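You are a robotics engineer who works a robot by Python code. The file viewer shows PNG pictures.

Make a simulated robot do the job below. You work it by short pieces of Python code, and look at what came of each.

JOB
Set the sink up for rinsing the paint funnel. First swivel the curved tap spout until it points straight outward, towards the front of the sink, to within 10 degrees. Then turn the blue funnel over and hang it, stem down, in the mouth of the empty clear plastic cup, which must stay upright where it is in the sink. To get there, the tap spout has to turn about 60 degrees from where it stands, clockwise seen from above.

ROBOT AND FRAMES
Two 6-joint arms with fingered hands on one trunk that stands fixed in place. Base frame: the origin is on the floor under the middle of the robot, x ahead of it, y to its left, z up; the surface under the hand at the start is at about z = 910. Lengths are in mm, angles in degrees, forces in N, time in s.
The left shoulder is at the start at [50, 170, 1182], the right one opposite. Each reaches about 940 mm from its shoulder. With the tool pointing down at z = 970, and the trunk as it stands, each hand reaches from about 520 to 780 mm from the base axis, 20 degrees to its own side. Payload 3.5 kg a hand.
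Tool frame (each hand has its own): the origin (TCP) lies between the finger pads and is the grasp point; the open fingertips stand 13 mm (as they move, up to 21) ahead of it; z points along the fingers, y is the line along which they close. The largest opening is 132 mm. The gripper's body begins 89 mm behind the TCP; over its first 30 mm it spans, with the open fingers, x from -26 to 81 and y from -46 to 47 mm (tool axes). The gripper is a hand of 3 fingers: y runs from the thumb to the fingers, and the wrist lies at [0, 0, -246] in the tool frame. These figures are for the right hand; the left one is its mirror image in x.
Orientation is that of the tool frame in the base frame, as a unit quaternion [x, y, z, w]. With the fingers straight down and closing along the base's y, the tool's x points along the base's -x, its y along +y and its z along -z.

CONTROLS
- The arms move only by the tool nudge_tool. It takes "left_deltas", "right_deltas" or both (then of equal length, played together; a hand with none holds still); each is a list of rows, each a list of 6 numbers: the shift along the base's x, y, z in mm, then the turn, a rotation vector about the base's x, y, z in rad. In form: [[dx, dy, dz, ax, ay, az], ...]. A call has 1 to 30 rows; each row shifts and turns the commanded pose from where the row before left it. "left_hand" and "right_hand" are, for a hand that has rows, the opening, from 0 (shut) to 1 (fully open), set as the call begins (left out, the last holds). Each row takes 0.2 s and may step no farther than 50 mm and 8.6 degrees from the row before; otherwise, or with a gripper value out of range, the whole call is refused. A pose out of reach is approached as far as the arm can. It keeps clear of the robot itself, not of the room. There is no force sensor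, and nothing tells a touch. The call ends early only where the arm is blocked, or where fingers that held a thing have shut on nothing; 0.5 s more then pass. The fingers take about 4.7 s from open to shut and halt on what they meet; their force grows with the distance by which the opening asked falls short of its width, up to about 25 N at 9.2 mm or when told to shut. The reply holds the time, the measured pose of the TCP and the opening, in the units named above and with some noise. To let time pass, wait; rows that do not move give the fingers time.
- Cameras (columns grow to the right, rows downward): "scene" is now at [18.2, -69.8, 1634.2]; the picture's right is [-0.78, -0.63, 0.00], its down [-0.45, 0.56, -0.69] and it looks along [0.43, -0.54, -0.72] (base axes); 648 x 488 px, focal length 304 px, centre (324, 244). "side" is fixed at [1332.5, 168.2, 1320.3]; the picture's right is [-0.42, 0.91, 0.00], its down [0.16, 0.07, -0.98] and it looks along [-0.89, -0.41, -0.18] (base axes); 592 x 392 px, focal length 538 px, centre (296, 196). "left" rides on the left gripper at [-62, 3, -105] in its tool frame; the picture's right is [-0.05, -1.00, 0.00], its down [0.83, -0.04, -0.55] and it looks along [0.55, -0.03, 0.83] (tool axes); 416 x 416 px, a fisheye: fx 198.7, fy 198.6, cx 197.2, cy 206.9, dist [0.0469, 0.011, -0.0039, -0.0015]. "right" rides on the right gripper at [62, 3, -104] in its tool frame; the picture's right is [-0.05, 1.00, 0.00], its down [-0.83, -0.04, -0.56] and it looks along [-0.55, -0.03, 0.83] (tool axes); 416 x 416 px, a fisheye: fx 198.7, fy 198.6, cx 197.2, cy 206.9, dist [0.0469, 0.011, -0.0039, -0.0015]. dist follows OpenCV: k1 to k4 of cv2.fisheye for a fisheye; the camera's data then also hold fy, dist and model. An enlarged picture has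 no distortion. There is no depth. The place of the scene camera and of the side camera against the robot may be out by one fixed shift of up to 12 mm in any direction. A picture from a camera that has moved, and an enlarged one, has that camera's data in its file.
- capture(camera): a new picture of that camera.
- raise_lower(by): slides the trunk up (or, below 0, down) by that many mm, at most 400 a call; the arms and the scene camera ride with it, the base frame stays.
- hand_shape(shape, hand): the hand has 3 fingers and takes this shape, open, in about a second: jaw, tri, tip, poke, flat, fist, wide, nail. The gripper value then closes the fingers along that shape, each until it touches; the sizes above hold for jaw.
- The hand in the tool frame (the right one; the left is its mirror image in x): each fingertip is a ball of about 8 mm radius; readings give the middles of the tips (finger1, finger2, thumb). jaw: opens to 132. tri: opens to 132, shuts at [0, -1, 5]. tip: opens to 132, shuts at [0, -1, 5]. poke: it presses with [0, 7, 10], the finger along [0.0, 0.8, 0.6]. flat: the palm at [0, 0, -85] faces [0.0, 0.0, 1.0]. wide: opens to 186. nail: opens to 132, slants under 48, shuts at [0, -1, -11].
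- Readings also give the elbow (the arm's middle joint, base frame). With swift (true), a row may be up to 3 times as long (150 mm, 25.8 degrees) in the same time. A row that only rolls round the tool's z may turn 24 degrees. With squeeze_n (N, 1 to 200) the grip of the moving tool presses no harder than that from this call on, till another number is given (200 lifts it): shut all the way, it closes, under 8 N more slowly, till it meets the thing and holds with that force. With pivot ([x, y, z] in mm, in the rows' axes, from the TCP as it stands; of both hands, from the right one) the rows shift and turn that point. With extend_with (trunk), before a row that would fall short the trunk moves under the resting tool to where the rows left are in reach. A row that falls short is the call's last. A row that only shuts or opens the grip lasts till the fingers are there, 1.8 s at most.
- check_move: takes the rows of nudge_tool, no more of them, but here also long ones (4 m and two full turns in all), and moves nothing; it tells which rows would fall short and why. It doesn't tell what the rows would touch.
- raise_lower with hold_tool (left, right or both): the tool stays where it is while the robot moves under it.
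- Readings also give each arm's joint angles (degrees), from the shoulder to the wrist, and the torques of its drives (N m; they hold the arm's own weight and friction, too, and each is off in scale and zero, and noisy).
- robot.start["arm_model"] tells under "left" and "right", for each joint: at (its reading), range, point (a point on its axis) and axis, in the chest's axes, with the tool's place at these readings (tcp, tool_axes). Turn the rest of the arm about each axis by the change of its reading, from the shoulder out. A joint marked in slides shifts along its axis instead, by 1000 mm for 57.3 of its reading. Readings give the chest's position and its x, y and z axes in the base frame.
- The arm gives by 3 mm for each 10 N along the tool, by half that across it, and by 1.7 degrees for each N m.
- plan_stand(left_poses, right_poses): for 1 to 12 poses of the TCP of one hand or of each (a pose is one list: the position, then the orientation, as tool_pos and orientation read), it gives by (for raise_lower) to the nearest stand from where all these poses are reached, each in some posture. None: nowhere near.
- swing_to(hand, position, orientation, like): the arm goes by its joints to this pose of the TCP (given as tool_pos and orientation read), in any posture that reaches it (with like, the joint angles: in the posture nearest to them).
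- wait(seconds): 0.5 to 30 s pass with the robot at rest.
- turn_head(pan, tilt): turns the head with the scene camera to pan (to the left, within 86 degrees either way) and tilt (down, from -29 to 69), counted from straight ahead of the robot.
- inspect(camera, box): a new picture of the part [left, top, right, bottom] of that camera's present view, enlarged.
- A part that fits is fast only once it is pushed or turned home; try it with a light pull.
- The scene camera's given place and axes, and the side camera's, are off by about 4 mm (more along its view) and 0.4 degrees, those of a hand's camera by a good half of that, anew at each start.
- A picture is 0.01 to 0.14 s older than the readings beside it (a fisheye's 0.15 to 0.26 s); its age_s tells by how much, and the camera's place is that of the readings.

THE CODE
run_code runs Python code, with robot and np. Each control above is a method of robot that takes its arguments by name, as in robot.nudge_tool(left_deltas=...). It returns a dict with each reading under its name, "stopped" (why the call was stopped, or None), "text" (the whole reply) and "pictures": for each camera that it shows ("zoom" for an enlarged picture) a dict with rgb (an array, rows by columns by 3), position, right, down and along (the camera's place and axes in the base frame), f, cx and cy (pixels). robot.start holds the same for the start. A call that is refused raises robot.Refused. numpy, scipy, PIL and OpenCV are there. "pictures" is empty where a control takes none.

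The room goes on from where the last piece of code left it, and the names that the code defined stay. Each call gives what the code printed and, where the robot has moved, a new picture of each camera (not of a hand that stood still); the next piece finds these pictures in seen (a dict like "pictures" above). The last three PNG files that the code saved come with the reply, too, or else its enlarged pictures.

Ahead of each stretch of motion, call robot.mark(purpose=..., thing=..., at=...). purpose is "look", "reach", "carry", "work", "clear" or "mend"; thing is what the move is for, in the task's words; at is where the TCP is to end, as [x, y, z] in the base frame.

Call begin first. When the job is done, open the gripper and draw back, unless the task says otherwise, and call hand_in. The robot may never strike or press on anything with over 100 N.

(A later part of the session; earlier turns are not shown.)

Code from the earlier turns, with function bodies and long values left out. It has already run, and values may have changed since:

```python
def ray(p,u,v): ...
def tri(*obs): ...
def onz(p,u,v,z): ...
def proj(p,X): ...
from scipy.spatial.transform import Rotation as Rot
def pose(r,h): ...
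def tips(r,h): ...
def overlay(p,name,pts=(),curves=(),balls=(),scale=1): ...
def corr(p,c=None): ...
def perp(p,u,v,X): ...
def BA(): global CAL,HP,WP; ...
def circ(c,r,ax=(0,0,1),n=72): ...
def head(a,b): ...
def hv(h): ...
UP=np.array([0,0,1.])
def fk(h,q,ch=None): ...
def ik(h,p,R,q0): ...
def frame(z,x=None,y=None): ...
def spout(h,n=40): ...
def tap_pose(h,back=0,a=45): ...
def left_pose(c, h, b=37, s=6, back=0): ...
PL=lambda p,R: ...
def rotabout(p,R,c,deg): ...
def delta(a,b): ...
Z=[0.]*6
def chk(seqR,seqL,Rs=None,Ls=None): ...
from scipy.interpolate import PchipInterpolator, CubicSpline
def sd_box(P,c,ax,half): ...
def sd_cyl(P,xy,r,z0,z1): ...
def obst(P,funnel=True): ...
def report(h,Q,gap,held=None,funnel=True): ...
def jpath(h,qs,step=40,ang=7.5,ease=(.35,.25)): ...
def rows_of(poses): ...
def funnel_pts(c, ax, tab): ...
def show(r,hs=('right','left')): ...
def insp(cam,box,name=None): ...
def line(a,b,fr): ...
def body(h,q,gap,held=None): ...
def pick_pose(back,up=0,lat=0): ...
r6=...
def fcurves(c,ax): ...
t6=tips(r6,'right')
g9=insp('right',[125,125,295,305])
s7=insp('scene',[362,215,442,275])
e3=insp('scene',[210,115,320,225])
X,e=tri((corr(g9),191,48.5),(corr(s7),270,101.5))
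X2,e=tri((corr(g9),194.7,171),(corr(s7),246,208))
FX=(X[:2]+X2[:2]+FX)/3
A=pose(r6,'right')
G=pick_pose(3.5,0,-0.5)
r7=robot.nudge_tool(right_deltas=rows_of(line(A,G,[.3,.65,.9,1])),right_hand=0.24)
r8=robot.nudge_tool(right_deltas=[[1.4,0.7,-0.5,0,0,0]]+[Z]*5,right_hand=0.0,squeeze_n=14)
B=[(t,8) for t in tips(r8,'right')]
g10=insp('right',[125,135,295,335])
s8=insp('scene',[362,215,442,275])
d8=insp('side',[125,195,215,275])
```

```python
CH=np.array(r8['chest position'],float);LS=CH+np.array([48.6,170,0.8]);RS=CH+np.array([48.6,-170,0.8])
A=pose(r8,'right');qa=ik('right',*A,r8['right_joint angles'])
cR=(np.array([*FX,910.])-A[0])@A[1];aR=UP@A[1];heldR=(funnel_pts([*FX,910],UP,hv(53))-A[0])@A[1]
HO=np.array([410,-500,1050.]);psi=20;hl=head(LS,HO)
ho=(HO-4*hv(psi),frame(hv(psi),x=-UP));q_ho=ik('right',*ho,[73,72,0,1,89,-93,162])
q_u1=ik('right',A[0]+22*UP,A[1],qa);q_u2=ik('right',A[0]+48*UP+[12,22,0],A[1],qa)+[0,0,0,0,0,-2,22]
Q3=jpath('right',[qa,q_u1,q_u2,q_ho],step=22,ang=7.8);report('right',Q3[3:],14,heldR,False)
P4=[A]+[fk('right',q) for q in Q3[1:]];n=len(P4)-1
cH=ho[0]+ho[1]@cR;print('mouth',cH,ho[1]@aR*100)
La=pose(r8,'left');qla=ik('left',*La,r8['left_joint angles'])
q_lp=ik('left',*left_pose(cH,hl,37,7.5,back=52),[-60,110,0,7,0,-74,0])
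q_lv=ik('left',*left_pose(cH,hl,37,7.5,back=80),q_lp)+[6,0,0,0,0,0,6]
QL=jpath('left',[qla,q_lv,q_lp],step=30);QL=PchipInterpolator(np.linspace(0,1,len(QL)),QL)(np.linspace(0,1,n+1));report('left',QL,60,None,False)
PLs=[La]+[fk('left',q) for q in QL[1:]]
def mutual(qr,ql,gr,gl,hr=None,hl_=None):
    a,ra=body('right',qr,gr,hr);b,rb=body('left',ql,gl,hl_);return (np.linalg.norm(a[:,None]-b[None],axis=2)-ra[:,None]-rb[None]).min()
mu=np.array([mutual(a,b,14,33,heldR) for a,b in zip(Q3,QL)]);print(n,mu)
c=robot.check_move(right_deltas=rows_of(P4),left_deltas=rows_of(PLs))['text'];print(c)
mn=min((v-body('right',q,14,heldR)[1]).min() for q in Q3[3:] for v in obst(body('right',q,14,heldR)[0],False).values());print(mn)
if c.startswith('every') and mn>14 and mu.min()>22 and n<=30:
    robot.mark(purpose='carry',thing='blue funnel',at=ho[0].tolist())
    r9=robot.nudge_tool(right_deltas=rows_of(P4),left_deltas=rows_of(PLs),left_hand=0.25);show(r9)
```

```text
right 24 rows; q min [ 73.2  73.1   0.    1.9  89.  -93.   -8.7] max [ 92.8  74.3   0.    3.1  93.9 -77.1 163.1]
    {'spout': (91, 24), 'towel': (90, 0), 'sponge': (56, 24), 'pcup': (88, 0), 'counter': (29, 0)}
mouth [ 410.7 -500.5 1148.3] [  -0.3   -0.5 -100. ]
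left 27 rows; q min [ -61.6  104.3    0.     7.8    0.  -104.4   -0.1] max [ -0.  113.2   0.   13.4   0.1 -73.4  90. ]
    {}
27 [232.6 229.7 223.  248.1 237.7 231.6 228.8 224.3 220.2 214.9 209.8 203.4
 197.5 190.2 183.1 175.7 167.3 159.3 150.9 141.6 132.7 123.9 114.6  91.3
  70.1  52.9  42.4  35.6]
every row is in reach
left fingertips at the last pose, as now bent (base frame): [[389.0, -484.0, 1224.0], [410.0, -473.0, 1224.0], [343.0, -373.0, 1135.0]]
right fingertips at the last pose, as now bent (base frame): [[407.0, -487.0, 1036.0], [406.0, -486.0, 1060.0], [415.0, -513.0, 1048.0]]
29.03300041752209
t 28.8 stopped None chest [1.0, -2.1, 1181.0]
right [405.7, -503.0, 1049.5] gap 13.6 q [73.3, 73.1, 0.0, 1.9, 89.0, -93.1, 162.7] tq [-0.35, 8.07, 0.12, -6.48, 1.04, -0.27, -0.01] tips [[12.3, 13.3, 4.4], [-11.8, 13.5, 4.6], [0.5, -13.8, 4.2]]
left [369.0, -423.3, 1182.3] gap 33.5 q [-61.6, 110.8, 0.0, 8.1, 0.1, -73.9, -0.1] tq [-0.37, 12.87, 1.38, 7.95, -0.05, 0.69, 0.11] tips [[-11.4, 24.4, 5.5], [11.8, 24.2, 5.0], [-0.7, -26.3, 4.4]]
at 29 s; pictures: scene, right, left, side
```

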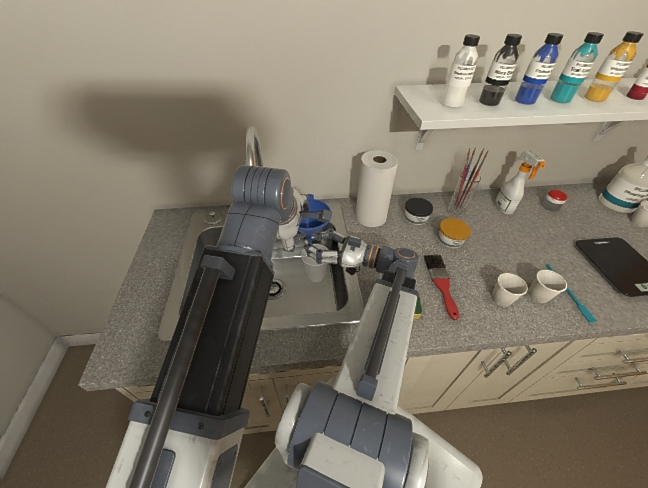

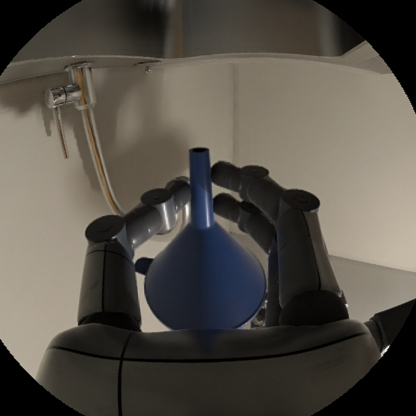

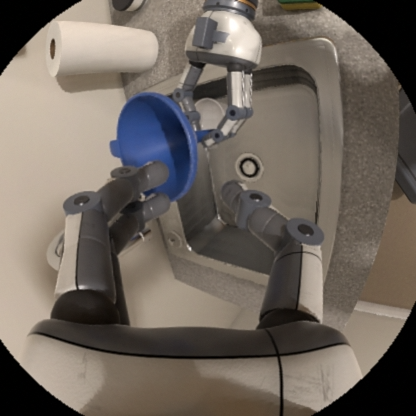

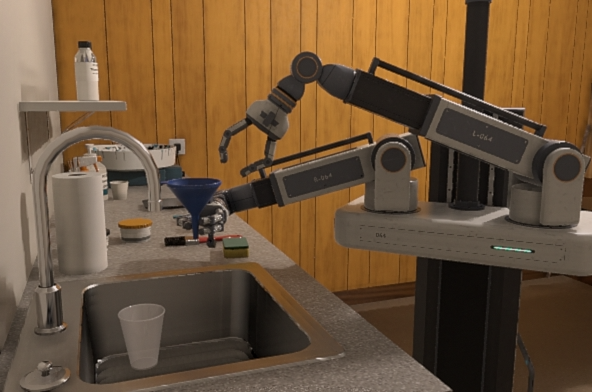

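```python
A=pose(r9,'right');cH=A[0]+A[1]@cR;aH=A[1]@aR;print(cH,aH*100)
B=[(t,8) for t in tips(r9,'left')]
l1=insp('left',[100,80,270,235]);d9=insp('side',[155,135,275,240]);s9=insp('scene',[275,190,345,270])
for p,n in((l1,'o1'),(d9,'o2'),(s9,'o3')):overlay(corr(p),n,curves=fcurves(cH,aH),balls=B,scale=3 if n=='o1' else 2)
```

```text
[ 409.9 -501.4 1147.8] [  -0.1   -1.2 -100. ]
at 29 s; pictures: o1.png, o2.png, o3.png
```

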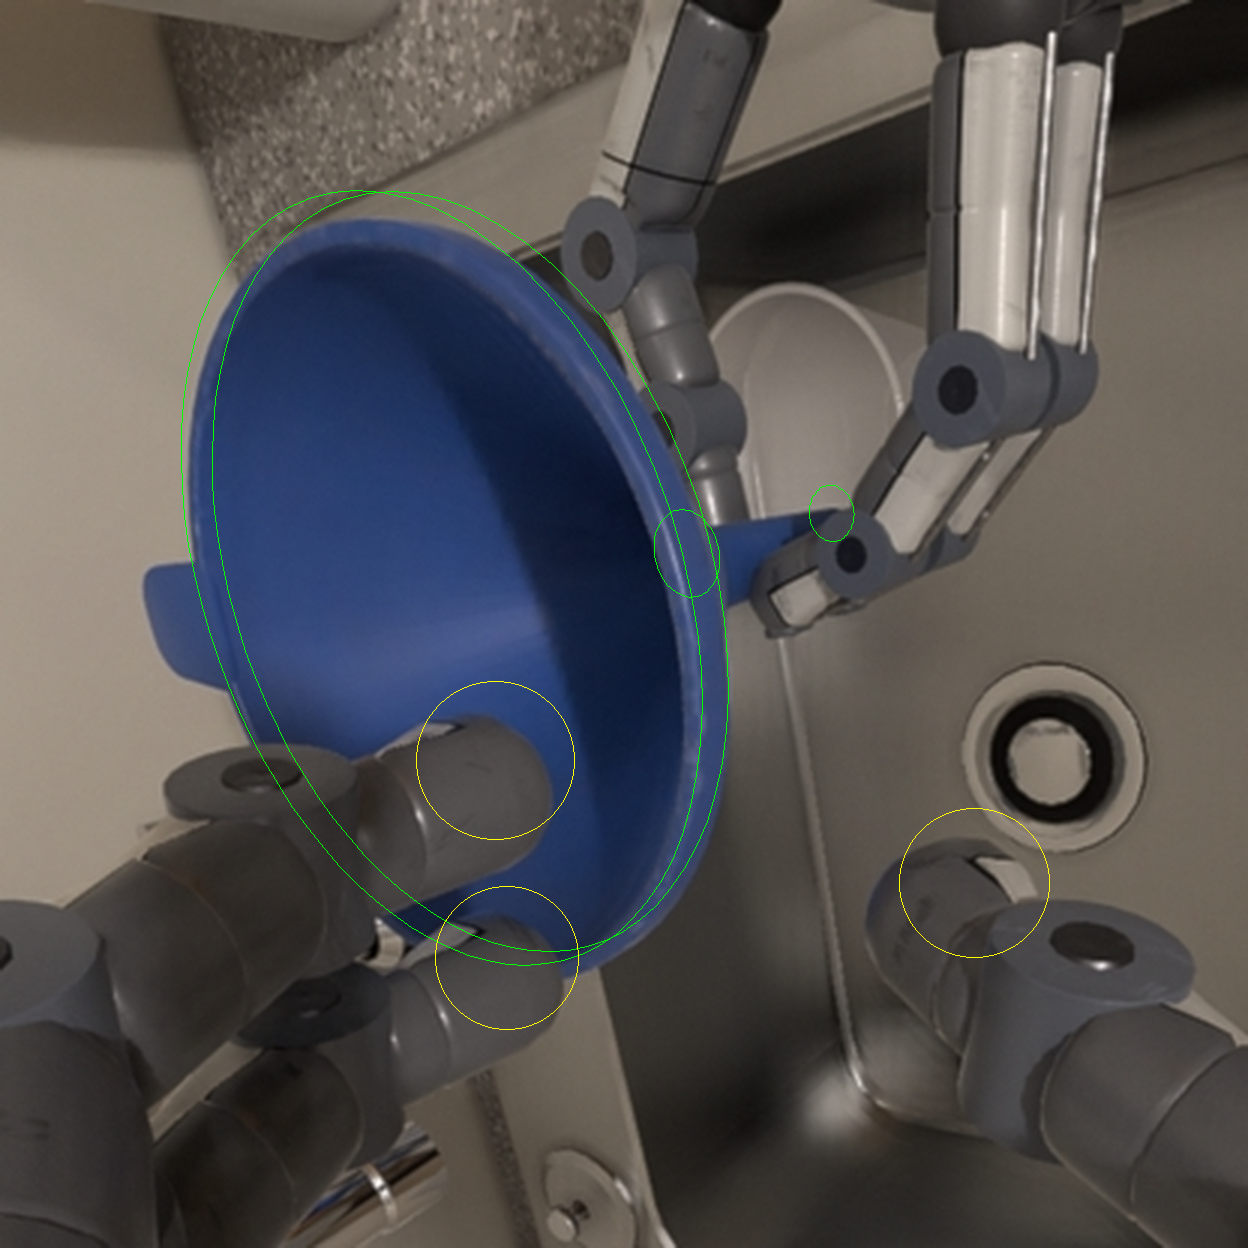

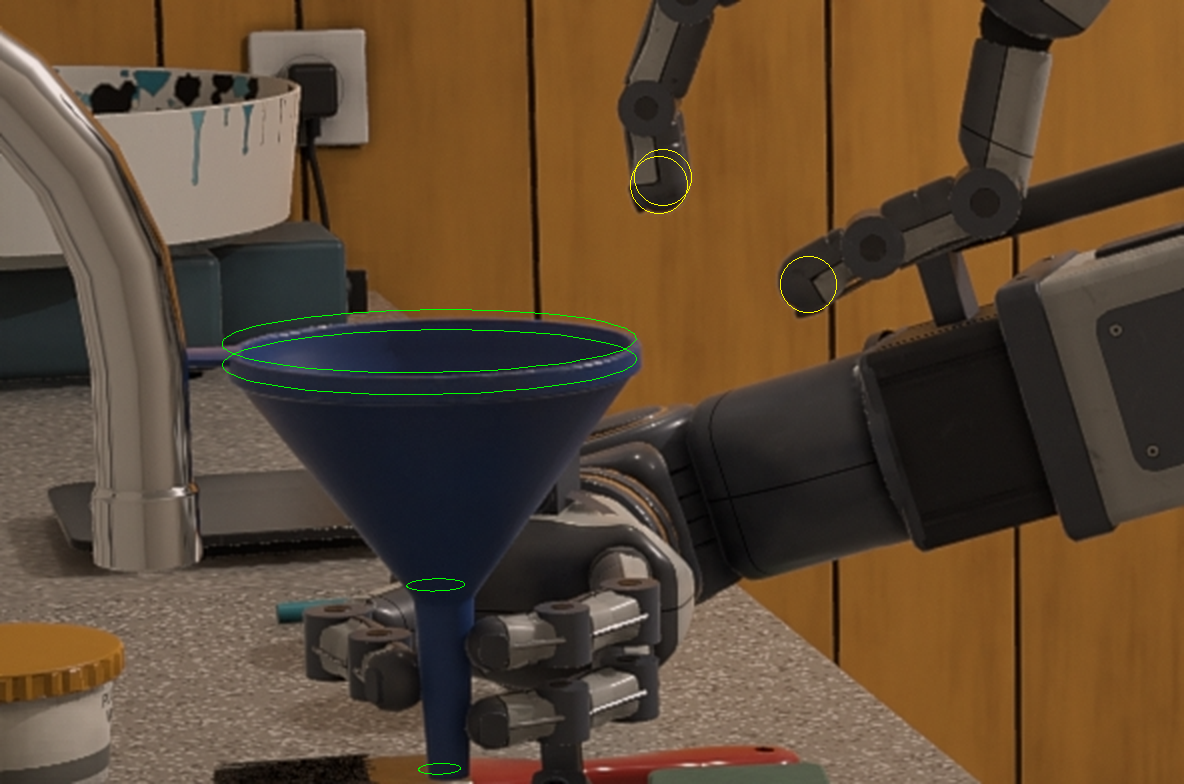

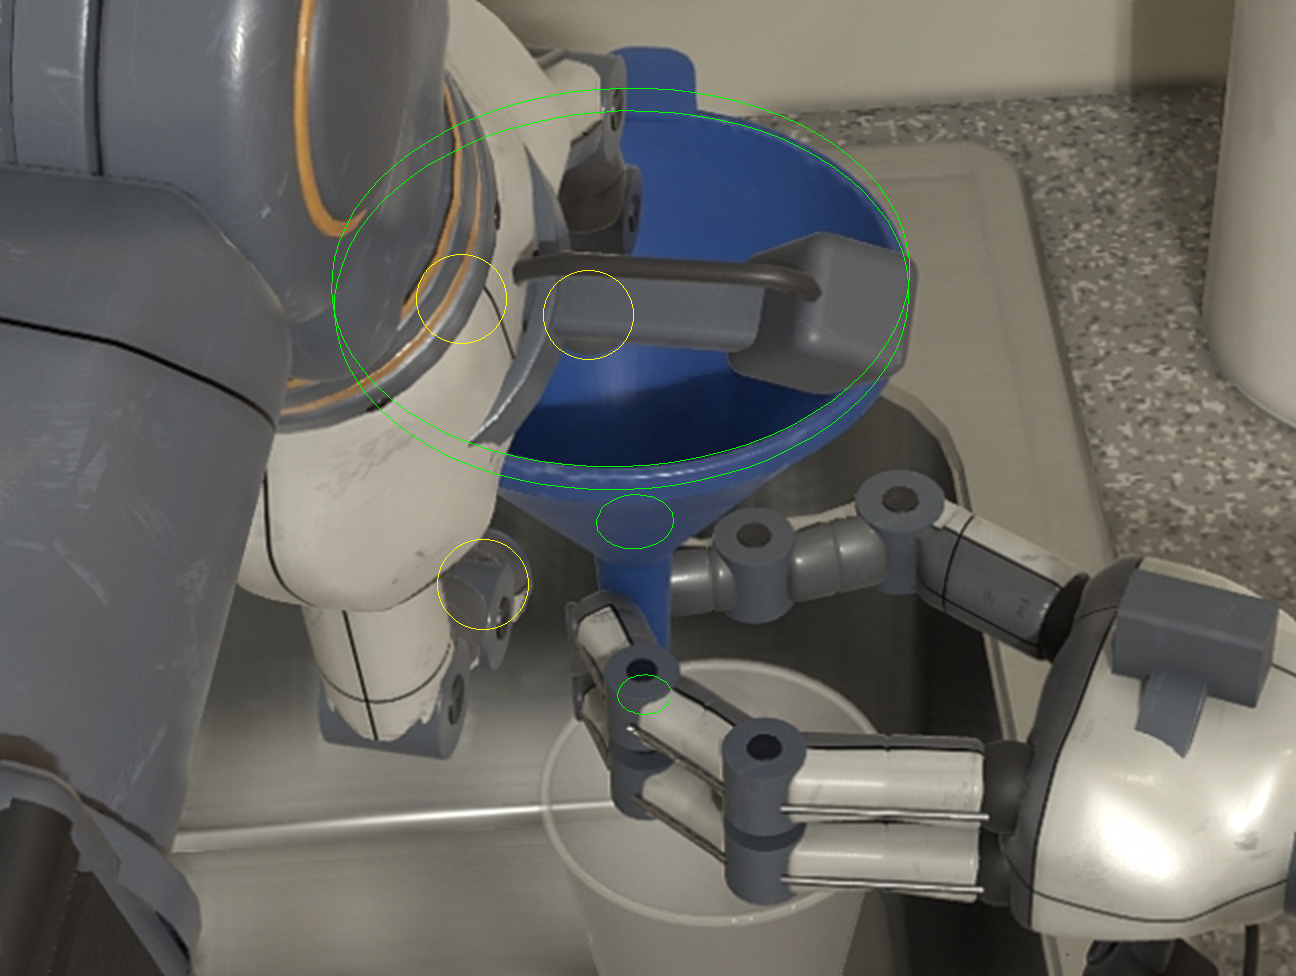

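```python
cH2=cH-2.8*UP-1.6*hv(hl)
def left_pose(c,h,b=37.8,back=0):
    z=hv(h)*np.sin(np.radians(b))-UP*np.cos(np.radians(b));R=frame(z,y=hv(h))
    return np.array(c)-50.3*hv(h)-11.0*UP-R@np.array([0,-.5,4.6+back]),R
La=pose(r9,'left');G=left_pose(cH2,hl);print(G[0],(G[0]-La[0])@La[1])
robot.mark(purpose='reach',thing='blue funnel',at=G[0].tolist())
r10=robot.nudge_tool(left_deltas=rows_of(line(La,G,[.22,.52,.78,.93,1])),left_hand=0.17);show(r10)
def fcurves(c,ax):
    c=np.array(c,float);ax=np.array(ax,float)
    return [circ(c,57.5,ax),circ(c+6*ax,57.5,ax),circ(c+70*ax,8.2,ax),circ(c+124.3*ax,6,ax)]
B=[(t,8) for t in tips(r10,'left')]
l2=insp('left',[100,110,290,290]);d10=insp('side',[160,160,250,235])
for p,n in((l2,'o1'),(d10,'o2')):overlay(corr(p),n,curves=fcurves(cH2,aH),balls=B,scale=2)
for t in tips(r10,'left'):
    w=t-cH2;zz=w@aH;rr=np.linalg.norm(w-zz*aH);print('r',round(rr,1),'z',round(zz,1),'s',round((56.1-rr)*.613+(zz-6)*.79,1),'off',round((rr-56.1)*.79+(zz-6)*.613,1))
```

```text
[ 384.1 -453.6 1137.9] [-1.1  0.4 55.8]
t 30.5 stopped None chest [1.1, -2.2, 1181.0]
right [405.7, -503.0, 1049.4] gap 13.5 q [73.3, 73.1, 0.0, 1.9, 89.0, -93.1, 162.7] tq [-0.6, 8.41, -0.04, -6.19, 1.09, -0.26, 0.03] tips [[12.3, 13.3, 4.4], [-11.8, 14.5, 4.9], [0.5, -13.8, 4.2]]
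left [384.7, -453.6, 1140.4] gap 22.6 q [-61.6, 105.4, 0.0, 9.0, 0.3, -67.6, 0.0] tq [0.05, 13.17, 1.13, 5.83, 0.05, 0.91, 0.09] tips [[-12.2, 20.0, 5.0], [12.3, 18.9, 4.4], [0.3, -20.2, 4.1]]
r 35.6 z -4.1 s 4.6 off -22.4
r 37.1 z -3.9 s 3.8 off -21.1
r 66.1 z 19.6 s 4.6 off 16.2
at 30 s; pictures: scene, left, side, o1.png, o2.png
```

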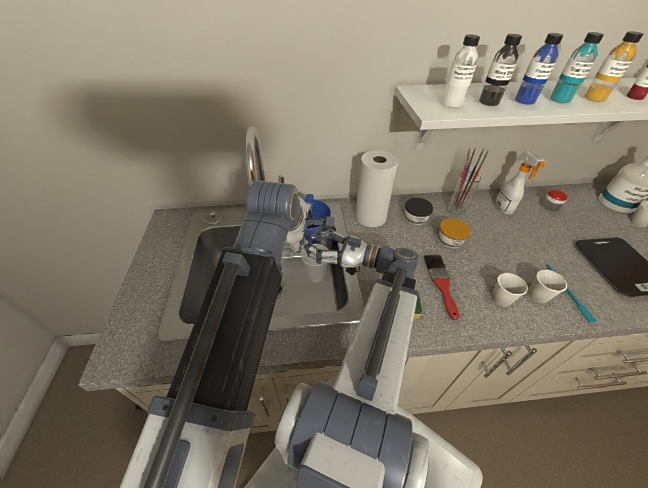

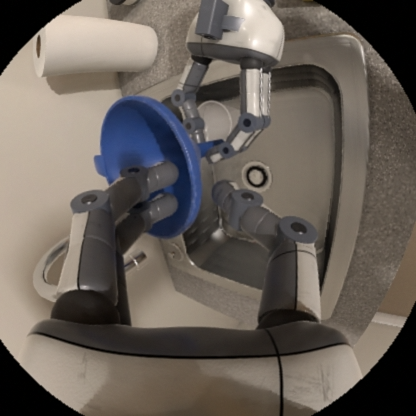

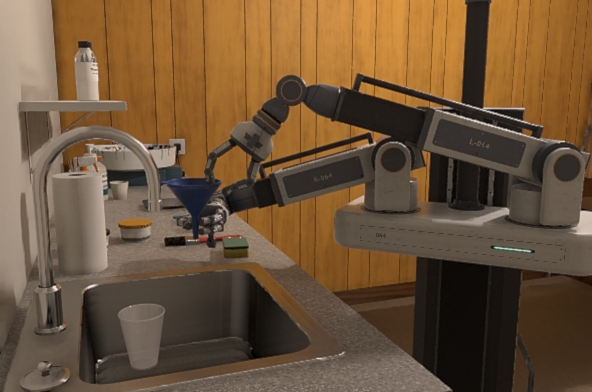

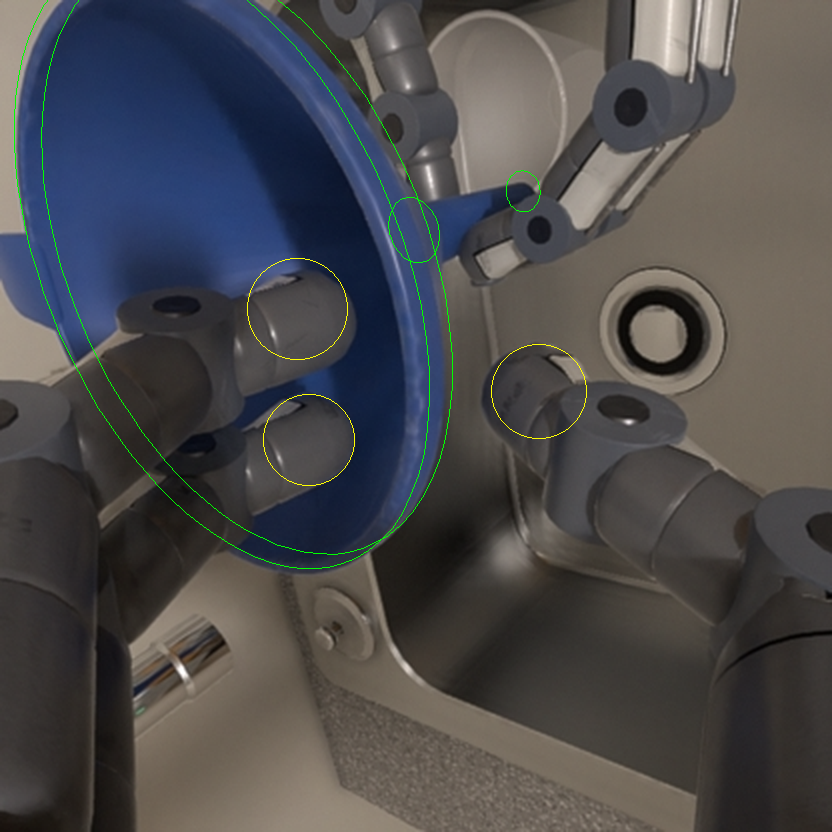

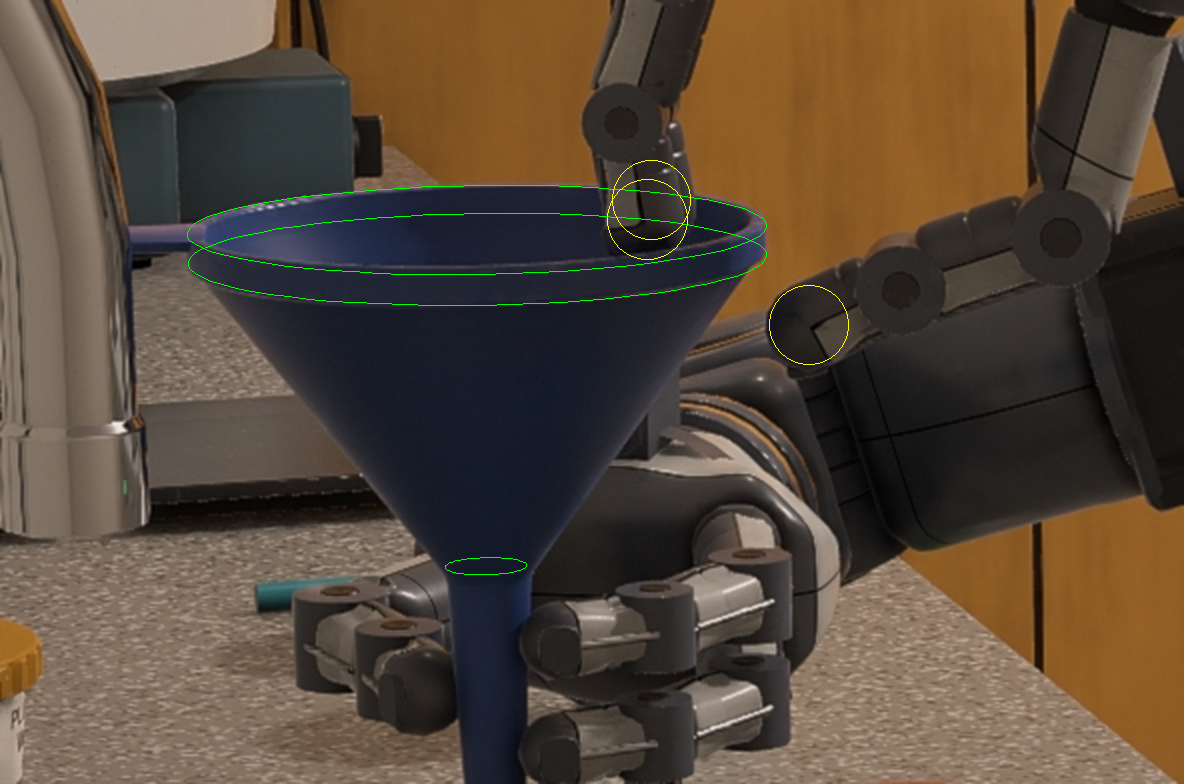

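```python
dv=-0.5*hv(hl)-3.3*UP
r11=robot.nudge_tool(left_deltas=[[*map(float,dv),0,0,0]]+[Z]*6,left_hand=0.0,squeeze_n=18);show(r11)
def tiprep(r,c,a):
    for t in tips(r,'left'):
        w=t-c;zz=w@a;rr=np.linalg.norm(w-zz*a);print('r',round(rr,1),'z',round(zz,1),'s',round((56.1-rr)*.613+(zz-6)*.79,1),'off',round((rr-56.1)*.79+(zz-6)*.613,1))
tiprep(r11,cH2,aH)
B=[(t,8) for t in tips(r11,'left')]
l3=insp('left',[100,110,290,290]);d11=insp('side',[160,160,250,245])
for p,n in((l3,'o1'),(d11,'o2')):overlay(corr(p),n,curves=fcurves(cH2,aH),balls=B,scale=2)
```

```text
t 32.1 stopped None chest [1.1, -2.2, 1181.0]
right [405.6, -502.8, 1049.6] gap 13.5 q [73.4, 73.1, 0.0, 1.9, 89.0, -93.1, 162.7] tq [-0.28, 8.02, 0.4, -5.13, 0.99, -0.03, 0.06] tips [[12.3, 13.3, 4.4], [-11.8, 14.5, 4.9], [0.5, -13.8, 4.2]]
left [385.0, -454.3, 1135.1] gap 2.1 q [-61.7, 105.0, 0.0, 8.9, 0.3, -67.2, 0.0] tq [-0.34, 13.52, 1.01, 4.55, -0.07, 0.79, 0.15] tips [[-12.6, 6.5, 4.9], [12.3, 6.9, 5.7], [0.1, -9.1, 2.5]]
r 45.3 z 9.3 s 9.2 off -6.5
r 44.7 z 9.7 s 9.9 off -6.7
r 57.5 z 16.9 s 7.7 off 7.8
at 32 s; pictures: scene, right, left, side, o1.png, o2.png
```

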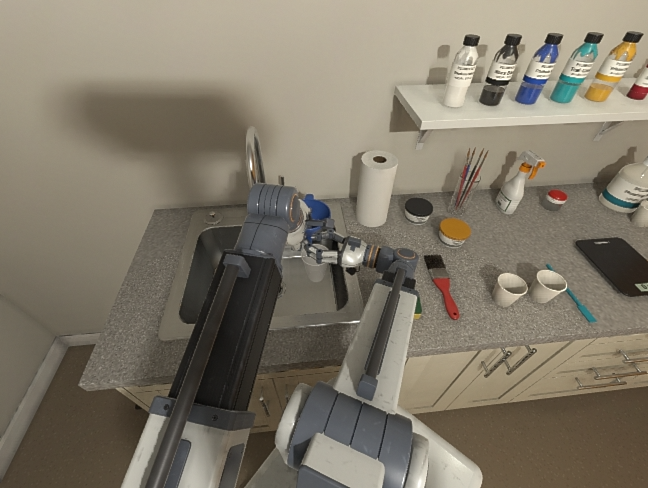

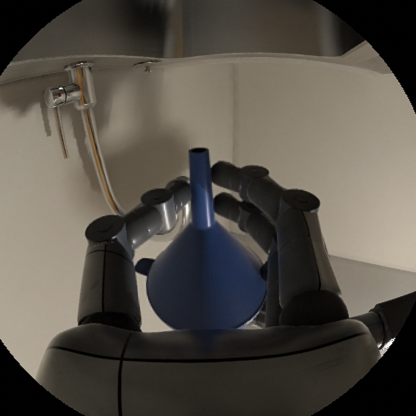

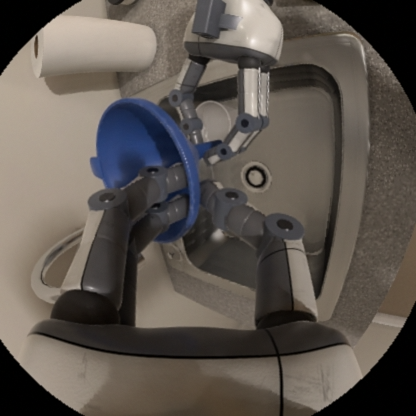

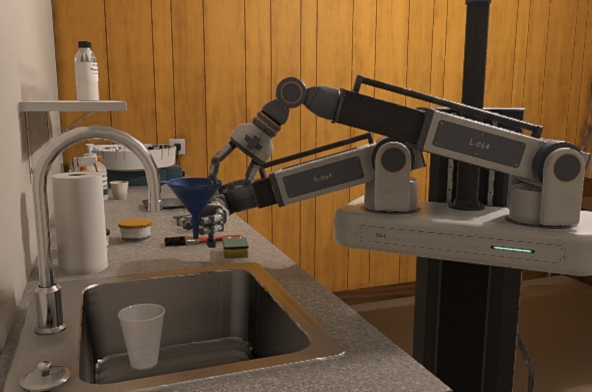

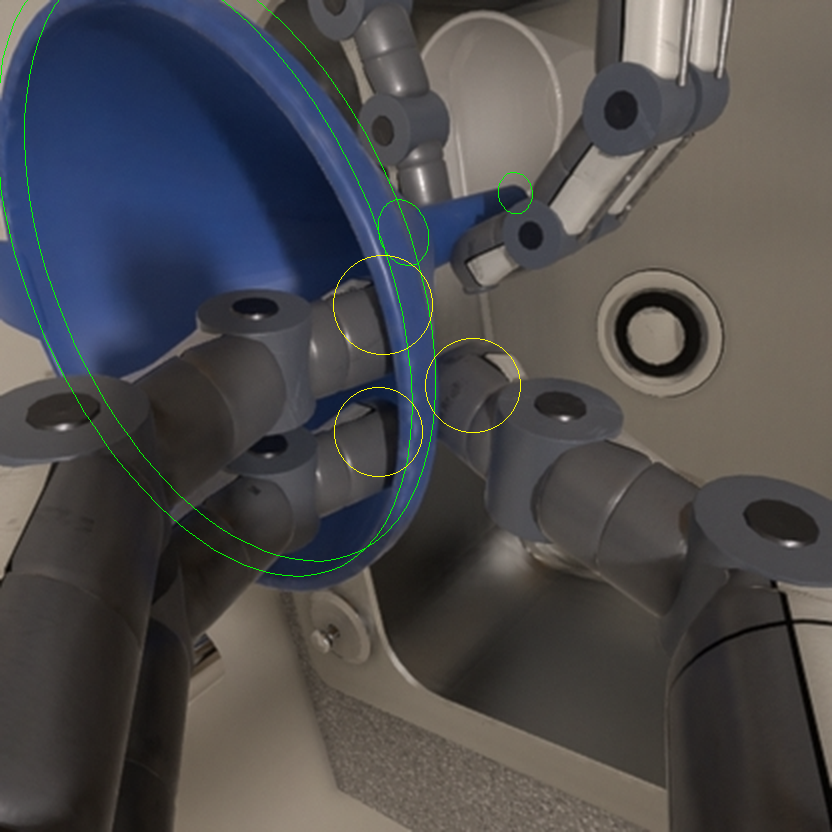

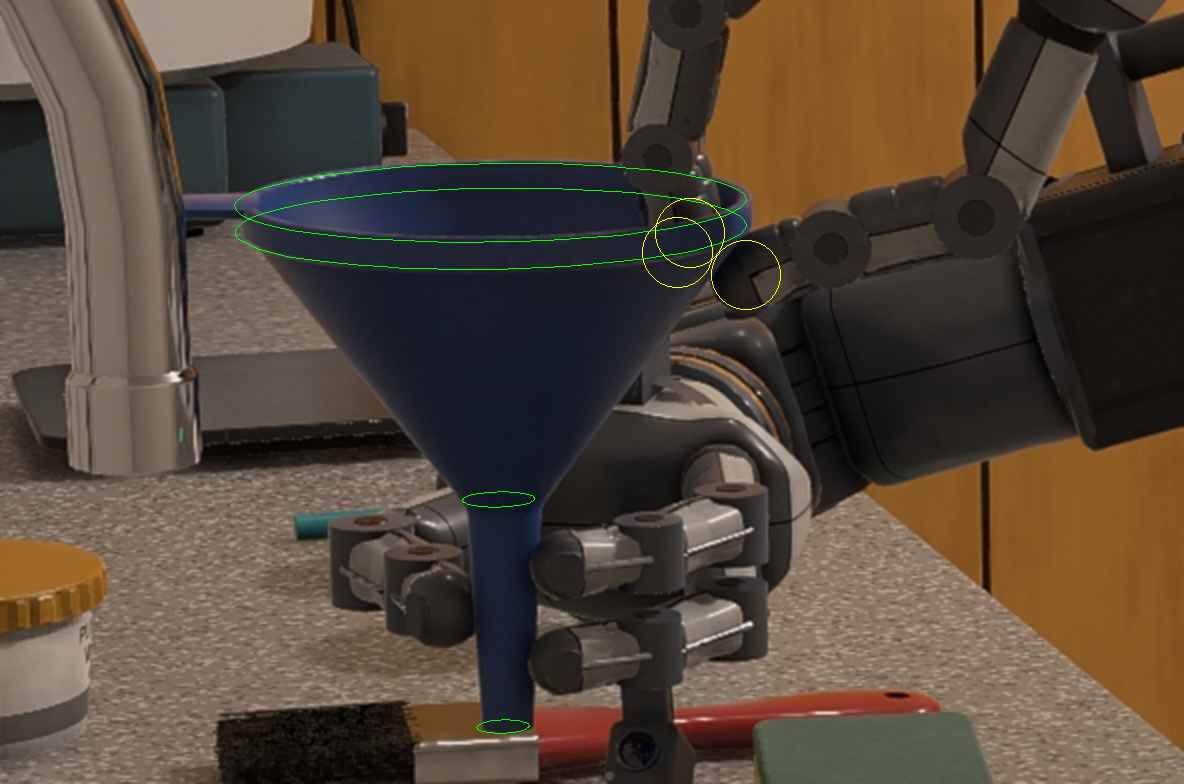

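```python
robot.mark(purpose='clear',thing='blue funnel',at=[285,-565,1055])
r12=robot.nudge_tool(right_deltas=[Z],right_hand=0.28);show(r12)
tiprep(r12,cH2,aH)
B=[(t,8) for t in tips(r12,'left')]
l4=insp('left',[80,90,290,290]);d12=insp('side',[160,160,250,245]);g12=insp('right',[125,135,295,335])
for p,n in((l4,'o1'),(d12,'o2'),(g12,'o3')):overlay(corr(p),n,curves=fcurves(cH2,aH),balls=B,scale=2)
```

```text
t 33.3 stopped None chest [1.1, -2.2, 1181.0]
right [405.7, -503.0, 1049.4] gap 35.9 q [73.3, 73.1, 0.0, 1.9, 89.0, -93.1, 162.7] tq [-0.56, 8.33, 0.19, -6.32, 0.98, -0.25, 0.01] tips [[11.8, 26.3, 4.6], [-12.1, 26.3, 6.6], [0.3, -27.2, 3.5]]
left [384.8, -454.1, 1135.3] gap 1.6 q [-61.7, 105.1, 0.0, 8.9, 0.3, -67.2, 0.0] tq [-0.6, 13.67, 1.06, 5.72, -0.06, 0.75, 0.1] tips [[-12.6, 6.5, 4.9], [12.3, 6.9, 5.7], [0.1, -9.1, 2.5]]
r 45.6 z 9.1 s 8.9 off -6.4
r 45.0 z 9.5 s 9.6 off -6.6
r 57.8 z 16.7 s 7.4 off 7.9
at 33 s; pictures: scene, right, side, o1.png, o2.png, o3.png
```

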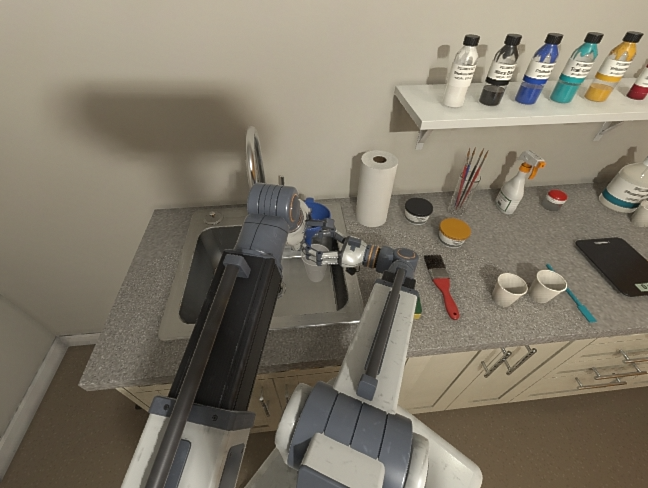

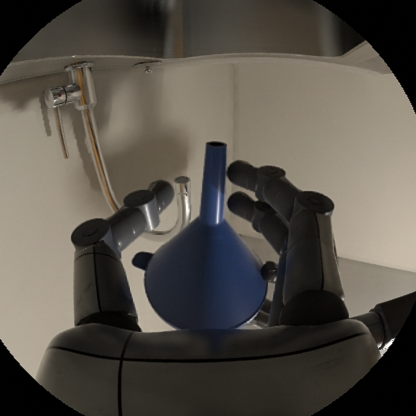

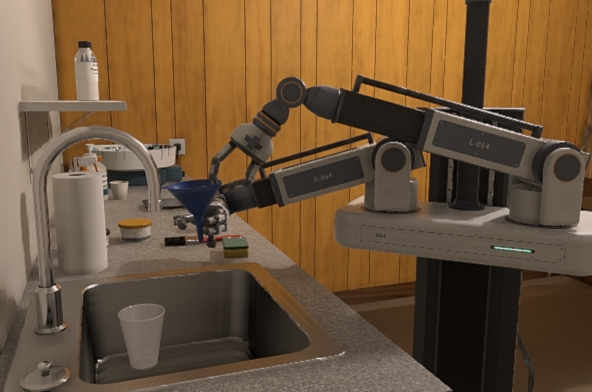

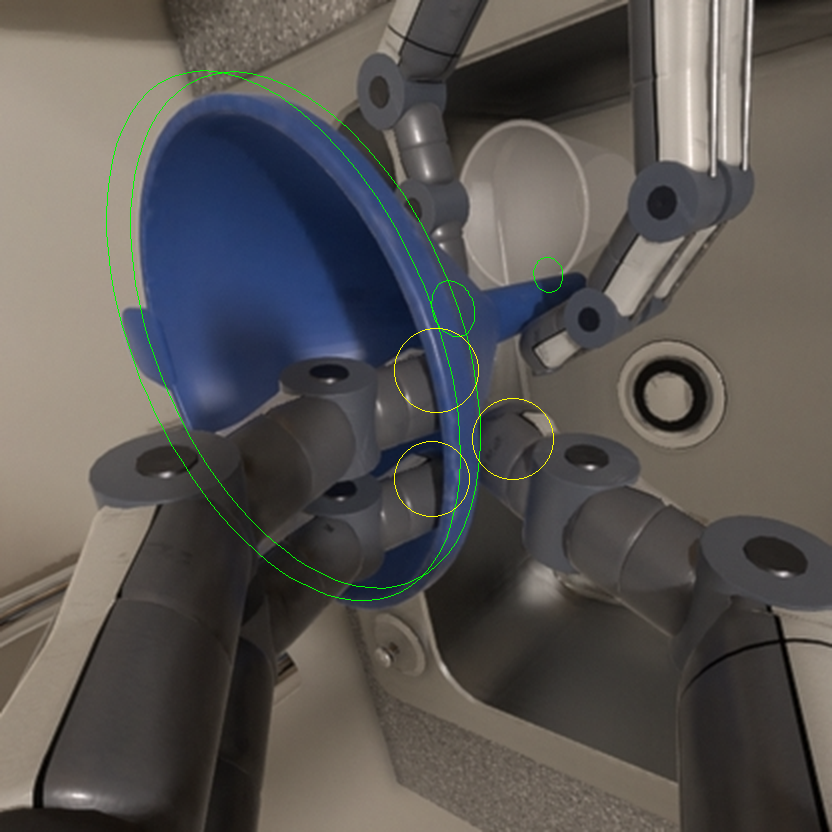

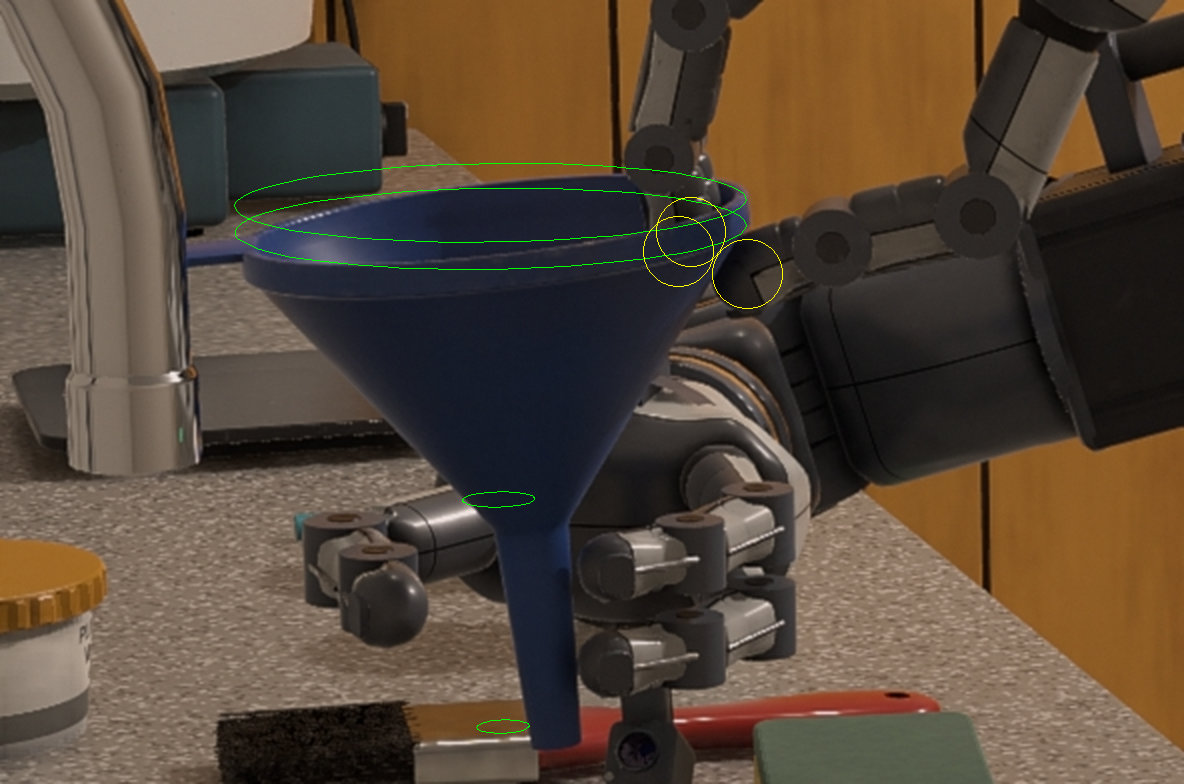

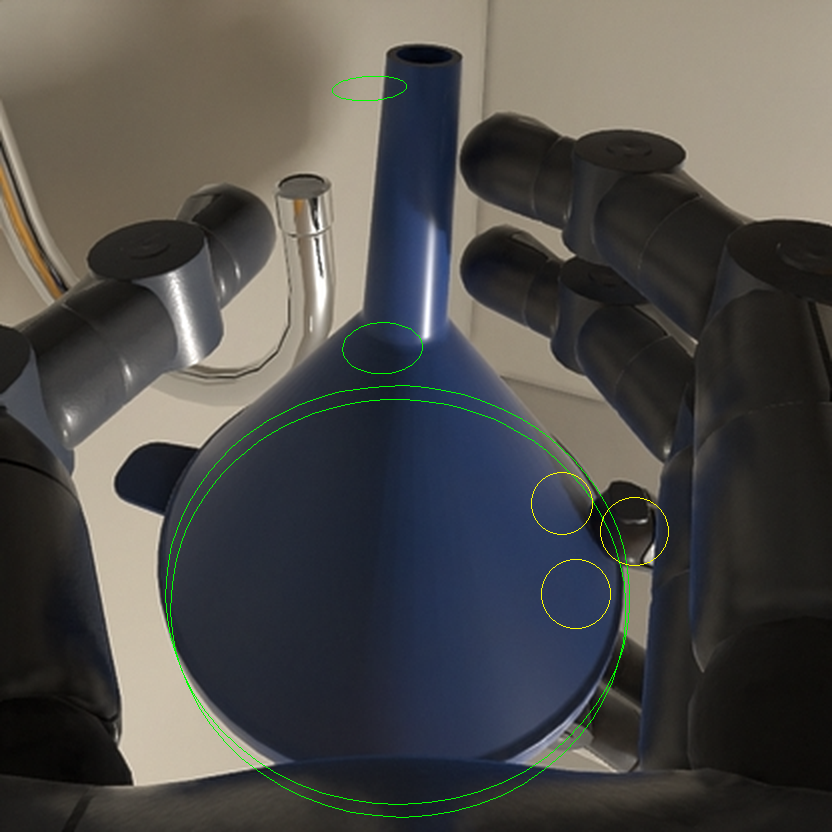

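```python
g13=insp('right',[195,135,265,225]);d13=insp('side',[185,205,230,250])
overlay(g13,'o1',scale=2);overlay(d13,'o2',scale=1)
```

```text
at 33 s; pictures: o1.png, o2.png
```

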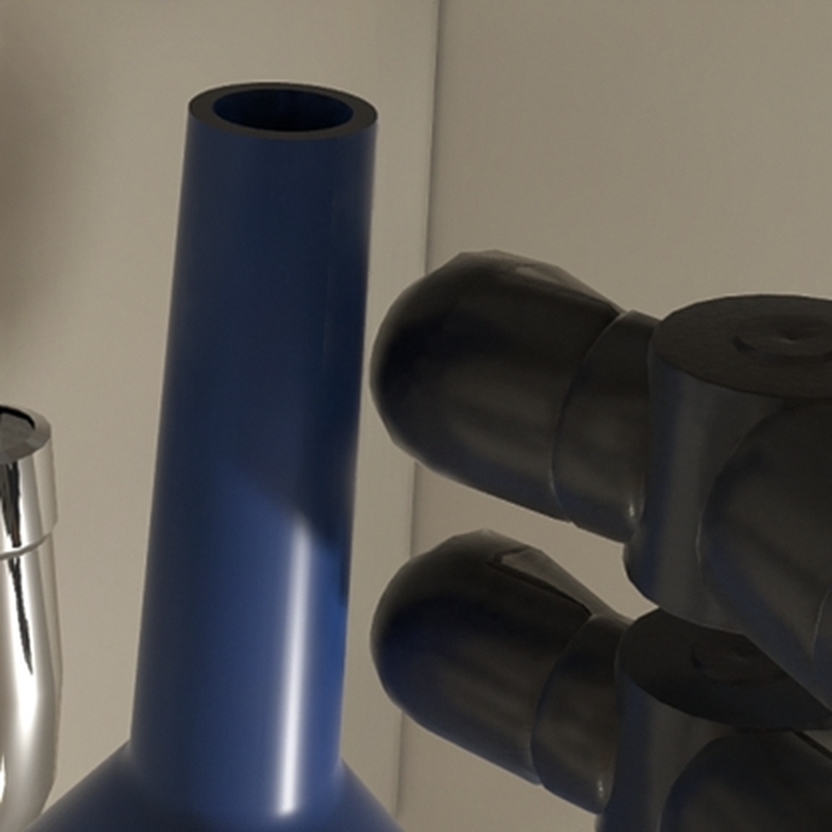

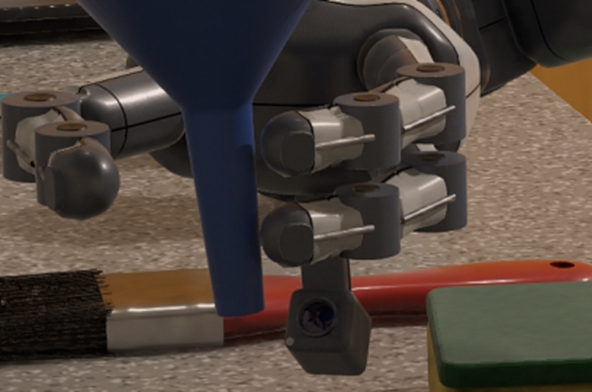

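```python
def rot_pt(P,c,rv):
    Q=Rot.from_rotvec(rv).as_matrix();return c+Q@(P[0]-c),Q@P[1]
La=pose(r12,'left');pv=La[0]+La[1]@np.array([0,-1,4]);axr=np.cross(hv(hl),UP)
PP=[La]+[rot_pt(La,pv,axr*np.radians(a)) for a in (2.5,5.5,7.5)];print(np.degrees(np.arccos(-PP[-1][1][2,2])))
robot.mark(purpose='carry',thing='blue funnel',at=PP[-1][0].tolist())
r13=robot.nudge_tool(left_deltas=rows_of(PP),right_deltas=[Z]*3,right_hand=0.45);show(r13)
B=[(t,8) for t in tips(r13,'left')]
l5=insp('left',[80,90,290,290]);d14=insp('side',[160,160,250,245]);g14=insp('right',[125,135,295,335])
for p,n in((l5,'o1'),(d14,'o2'),(g14,'o3')):overlay(corr(p),n,curves=fcurves(cH2,aH),balls=B,scale=2)
```

```text
45.34573147166899
t 34.3 stopped None chest [1.1, -2.1, 1181.0]
right [405.7, -503.0, 1049.5] gap 58.5 q [73.3, 73.1, 0.0, 1.9, 89.0, -93.1, 162.7] tq [-0.4, 8.13, 0.19, -6.2, 0.96, -0.24, 0.03] tips [[12.3, 36.6, 5.3], [-12.1, 37.7, 6.1], [0.6, -39.2, 4.0]]
left [383.9, -453.9, 1135.2] gap 1.6 q [-61.7, 103.6, 0.0, 7.2, 0.2, -58.3, 0.0] tq [-0.23, 12.84, 0.91, 5.19, 0.02, 1.05, 0.18] tips [[-12.6, 6.5, 4.9], [12.3, 6.9, 5.7], [0.1, -9.1, 2.5]]
at 34 s; pictures: scene, right, left, side, o1.png, o2.png, o3.png
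```

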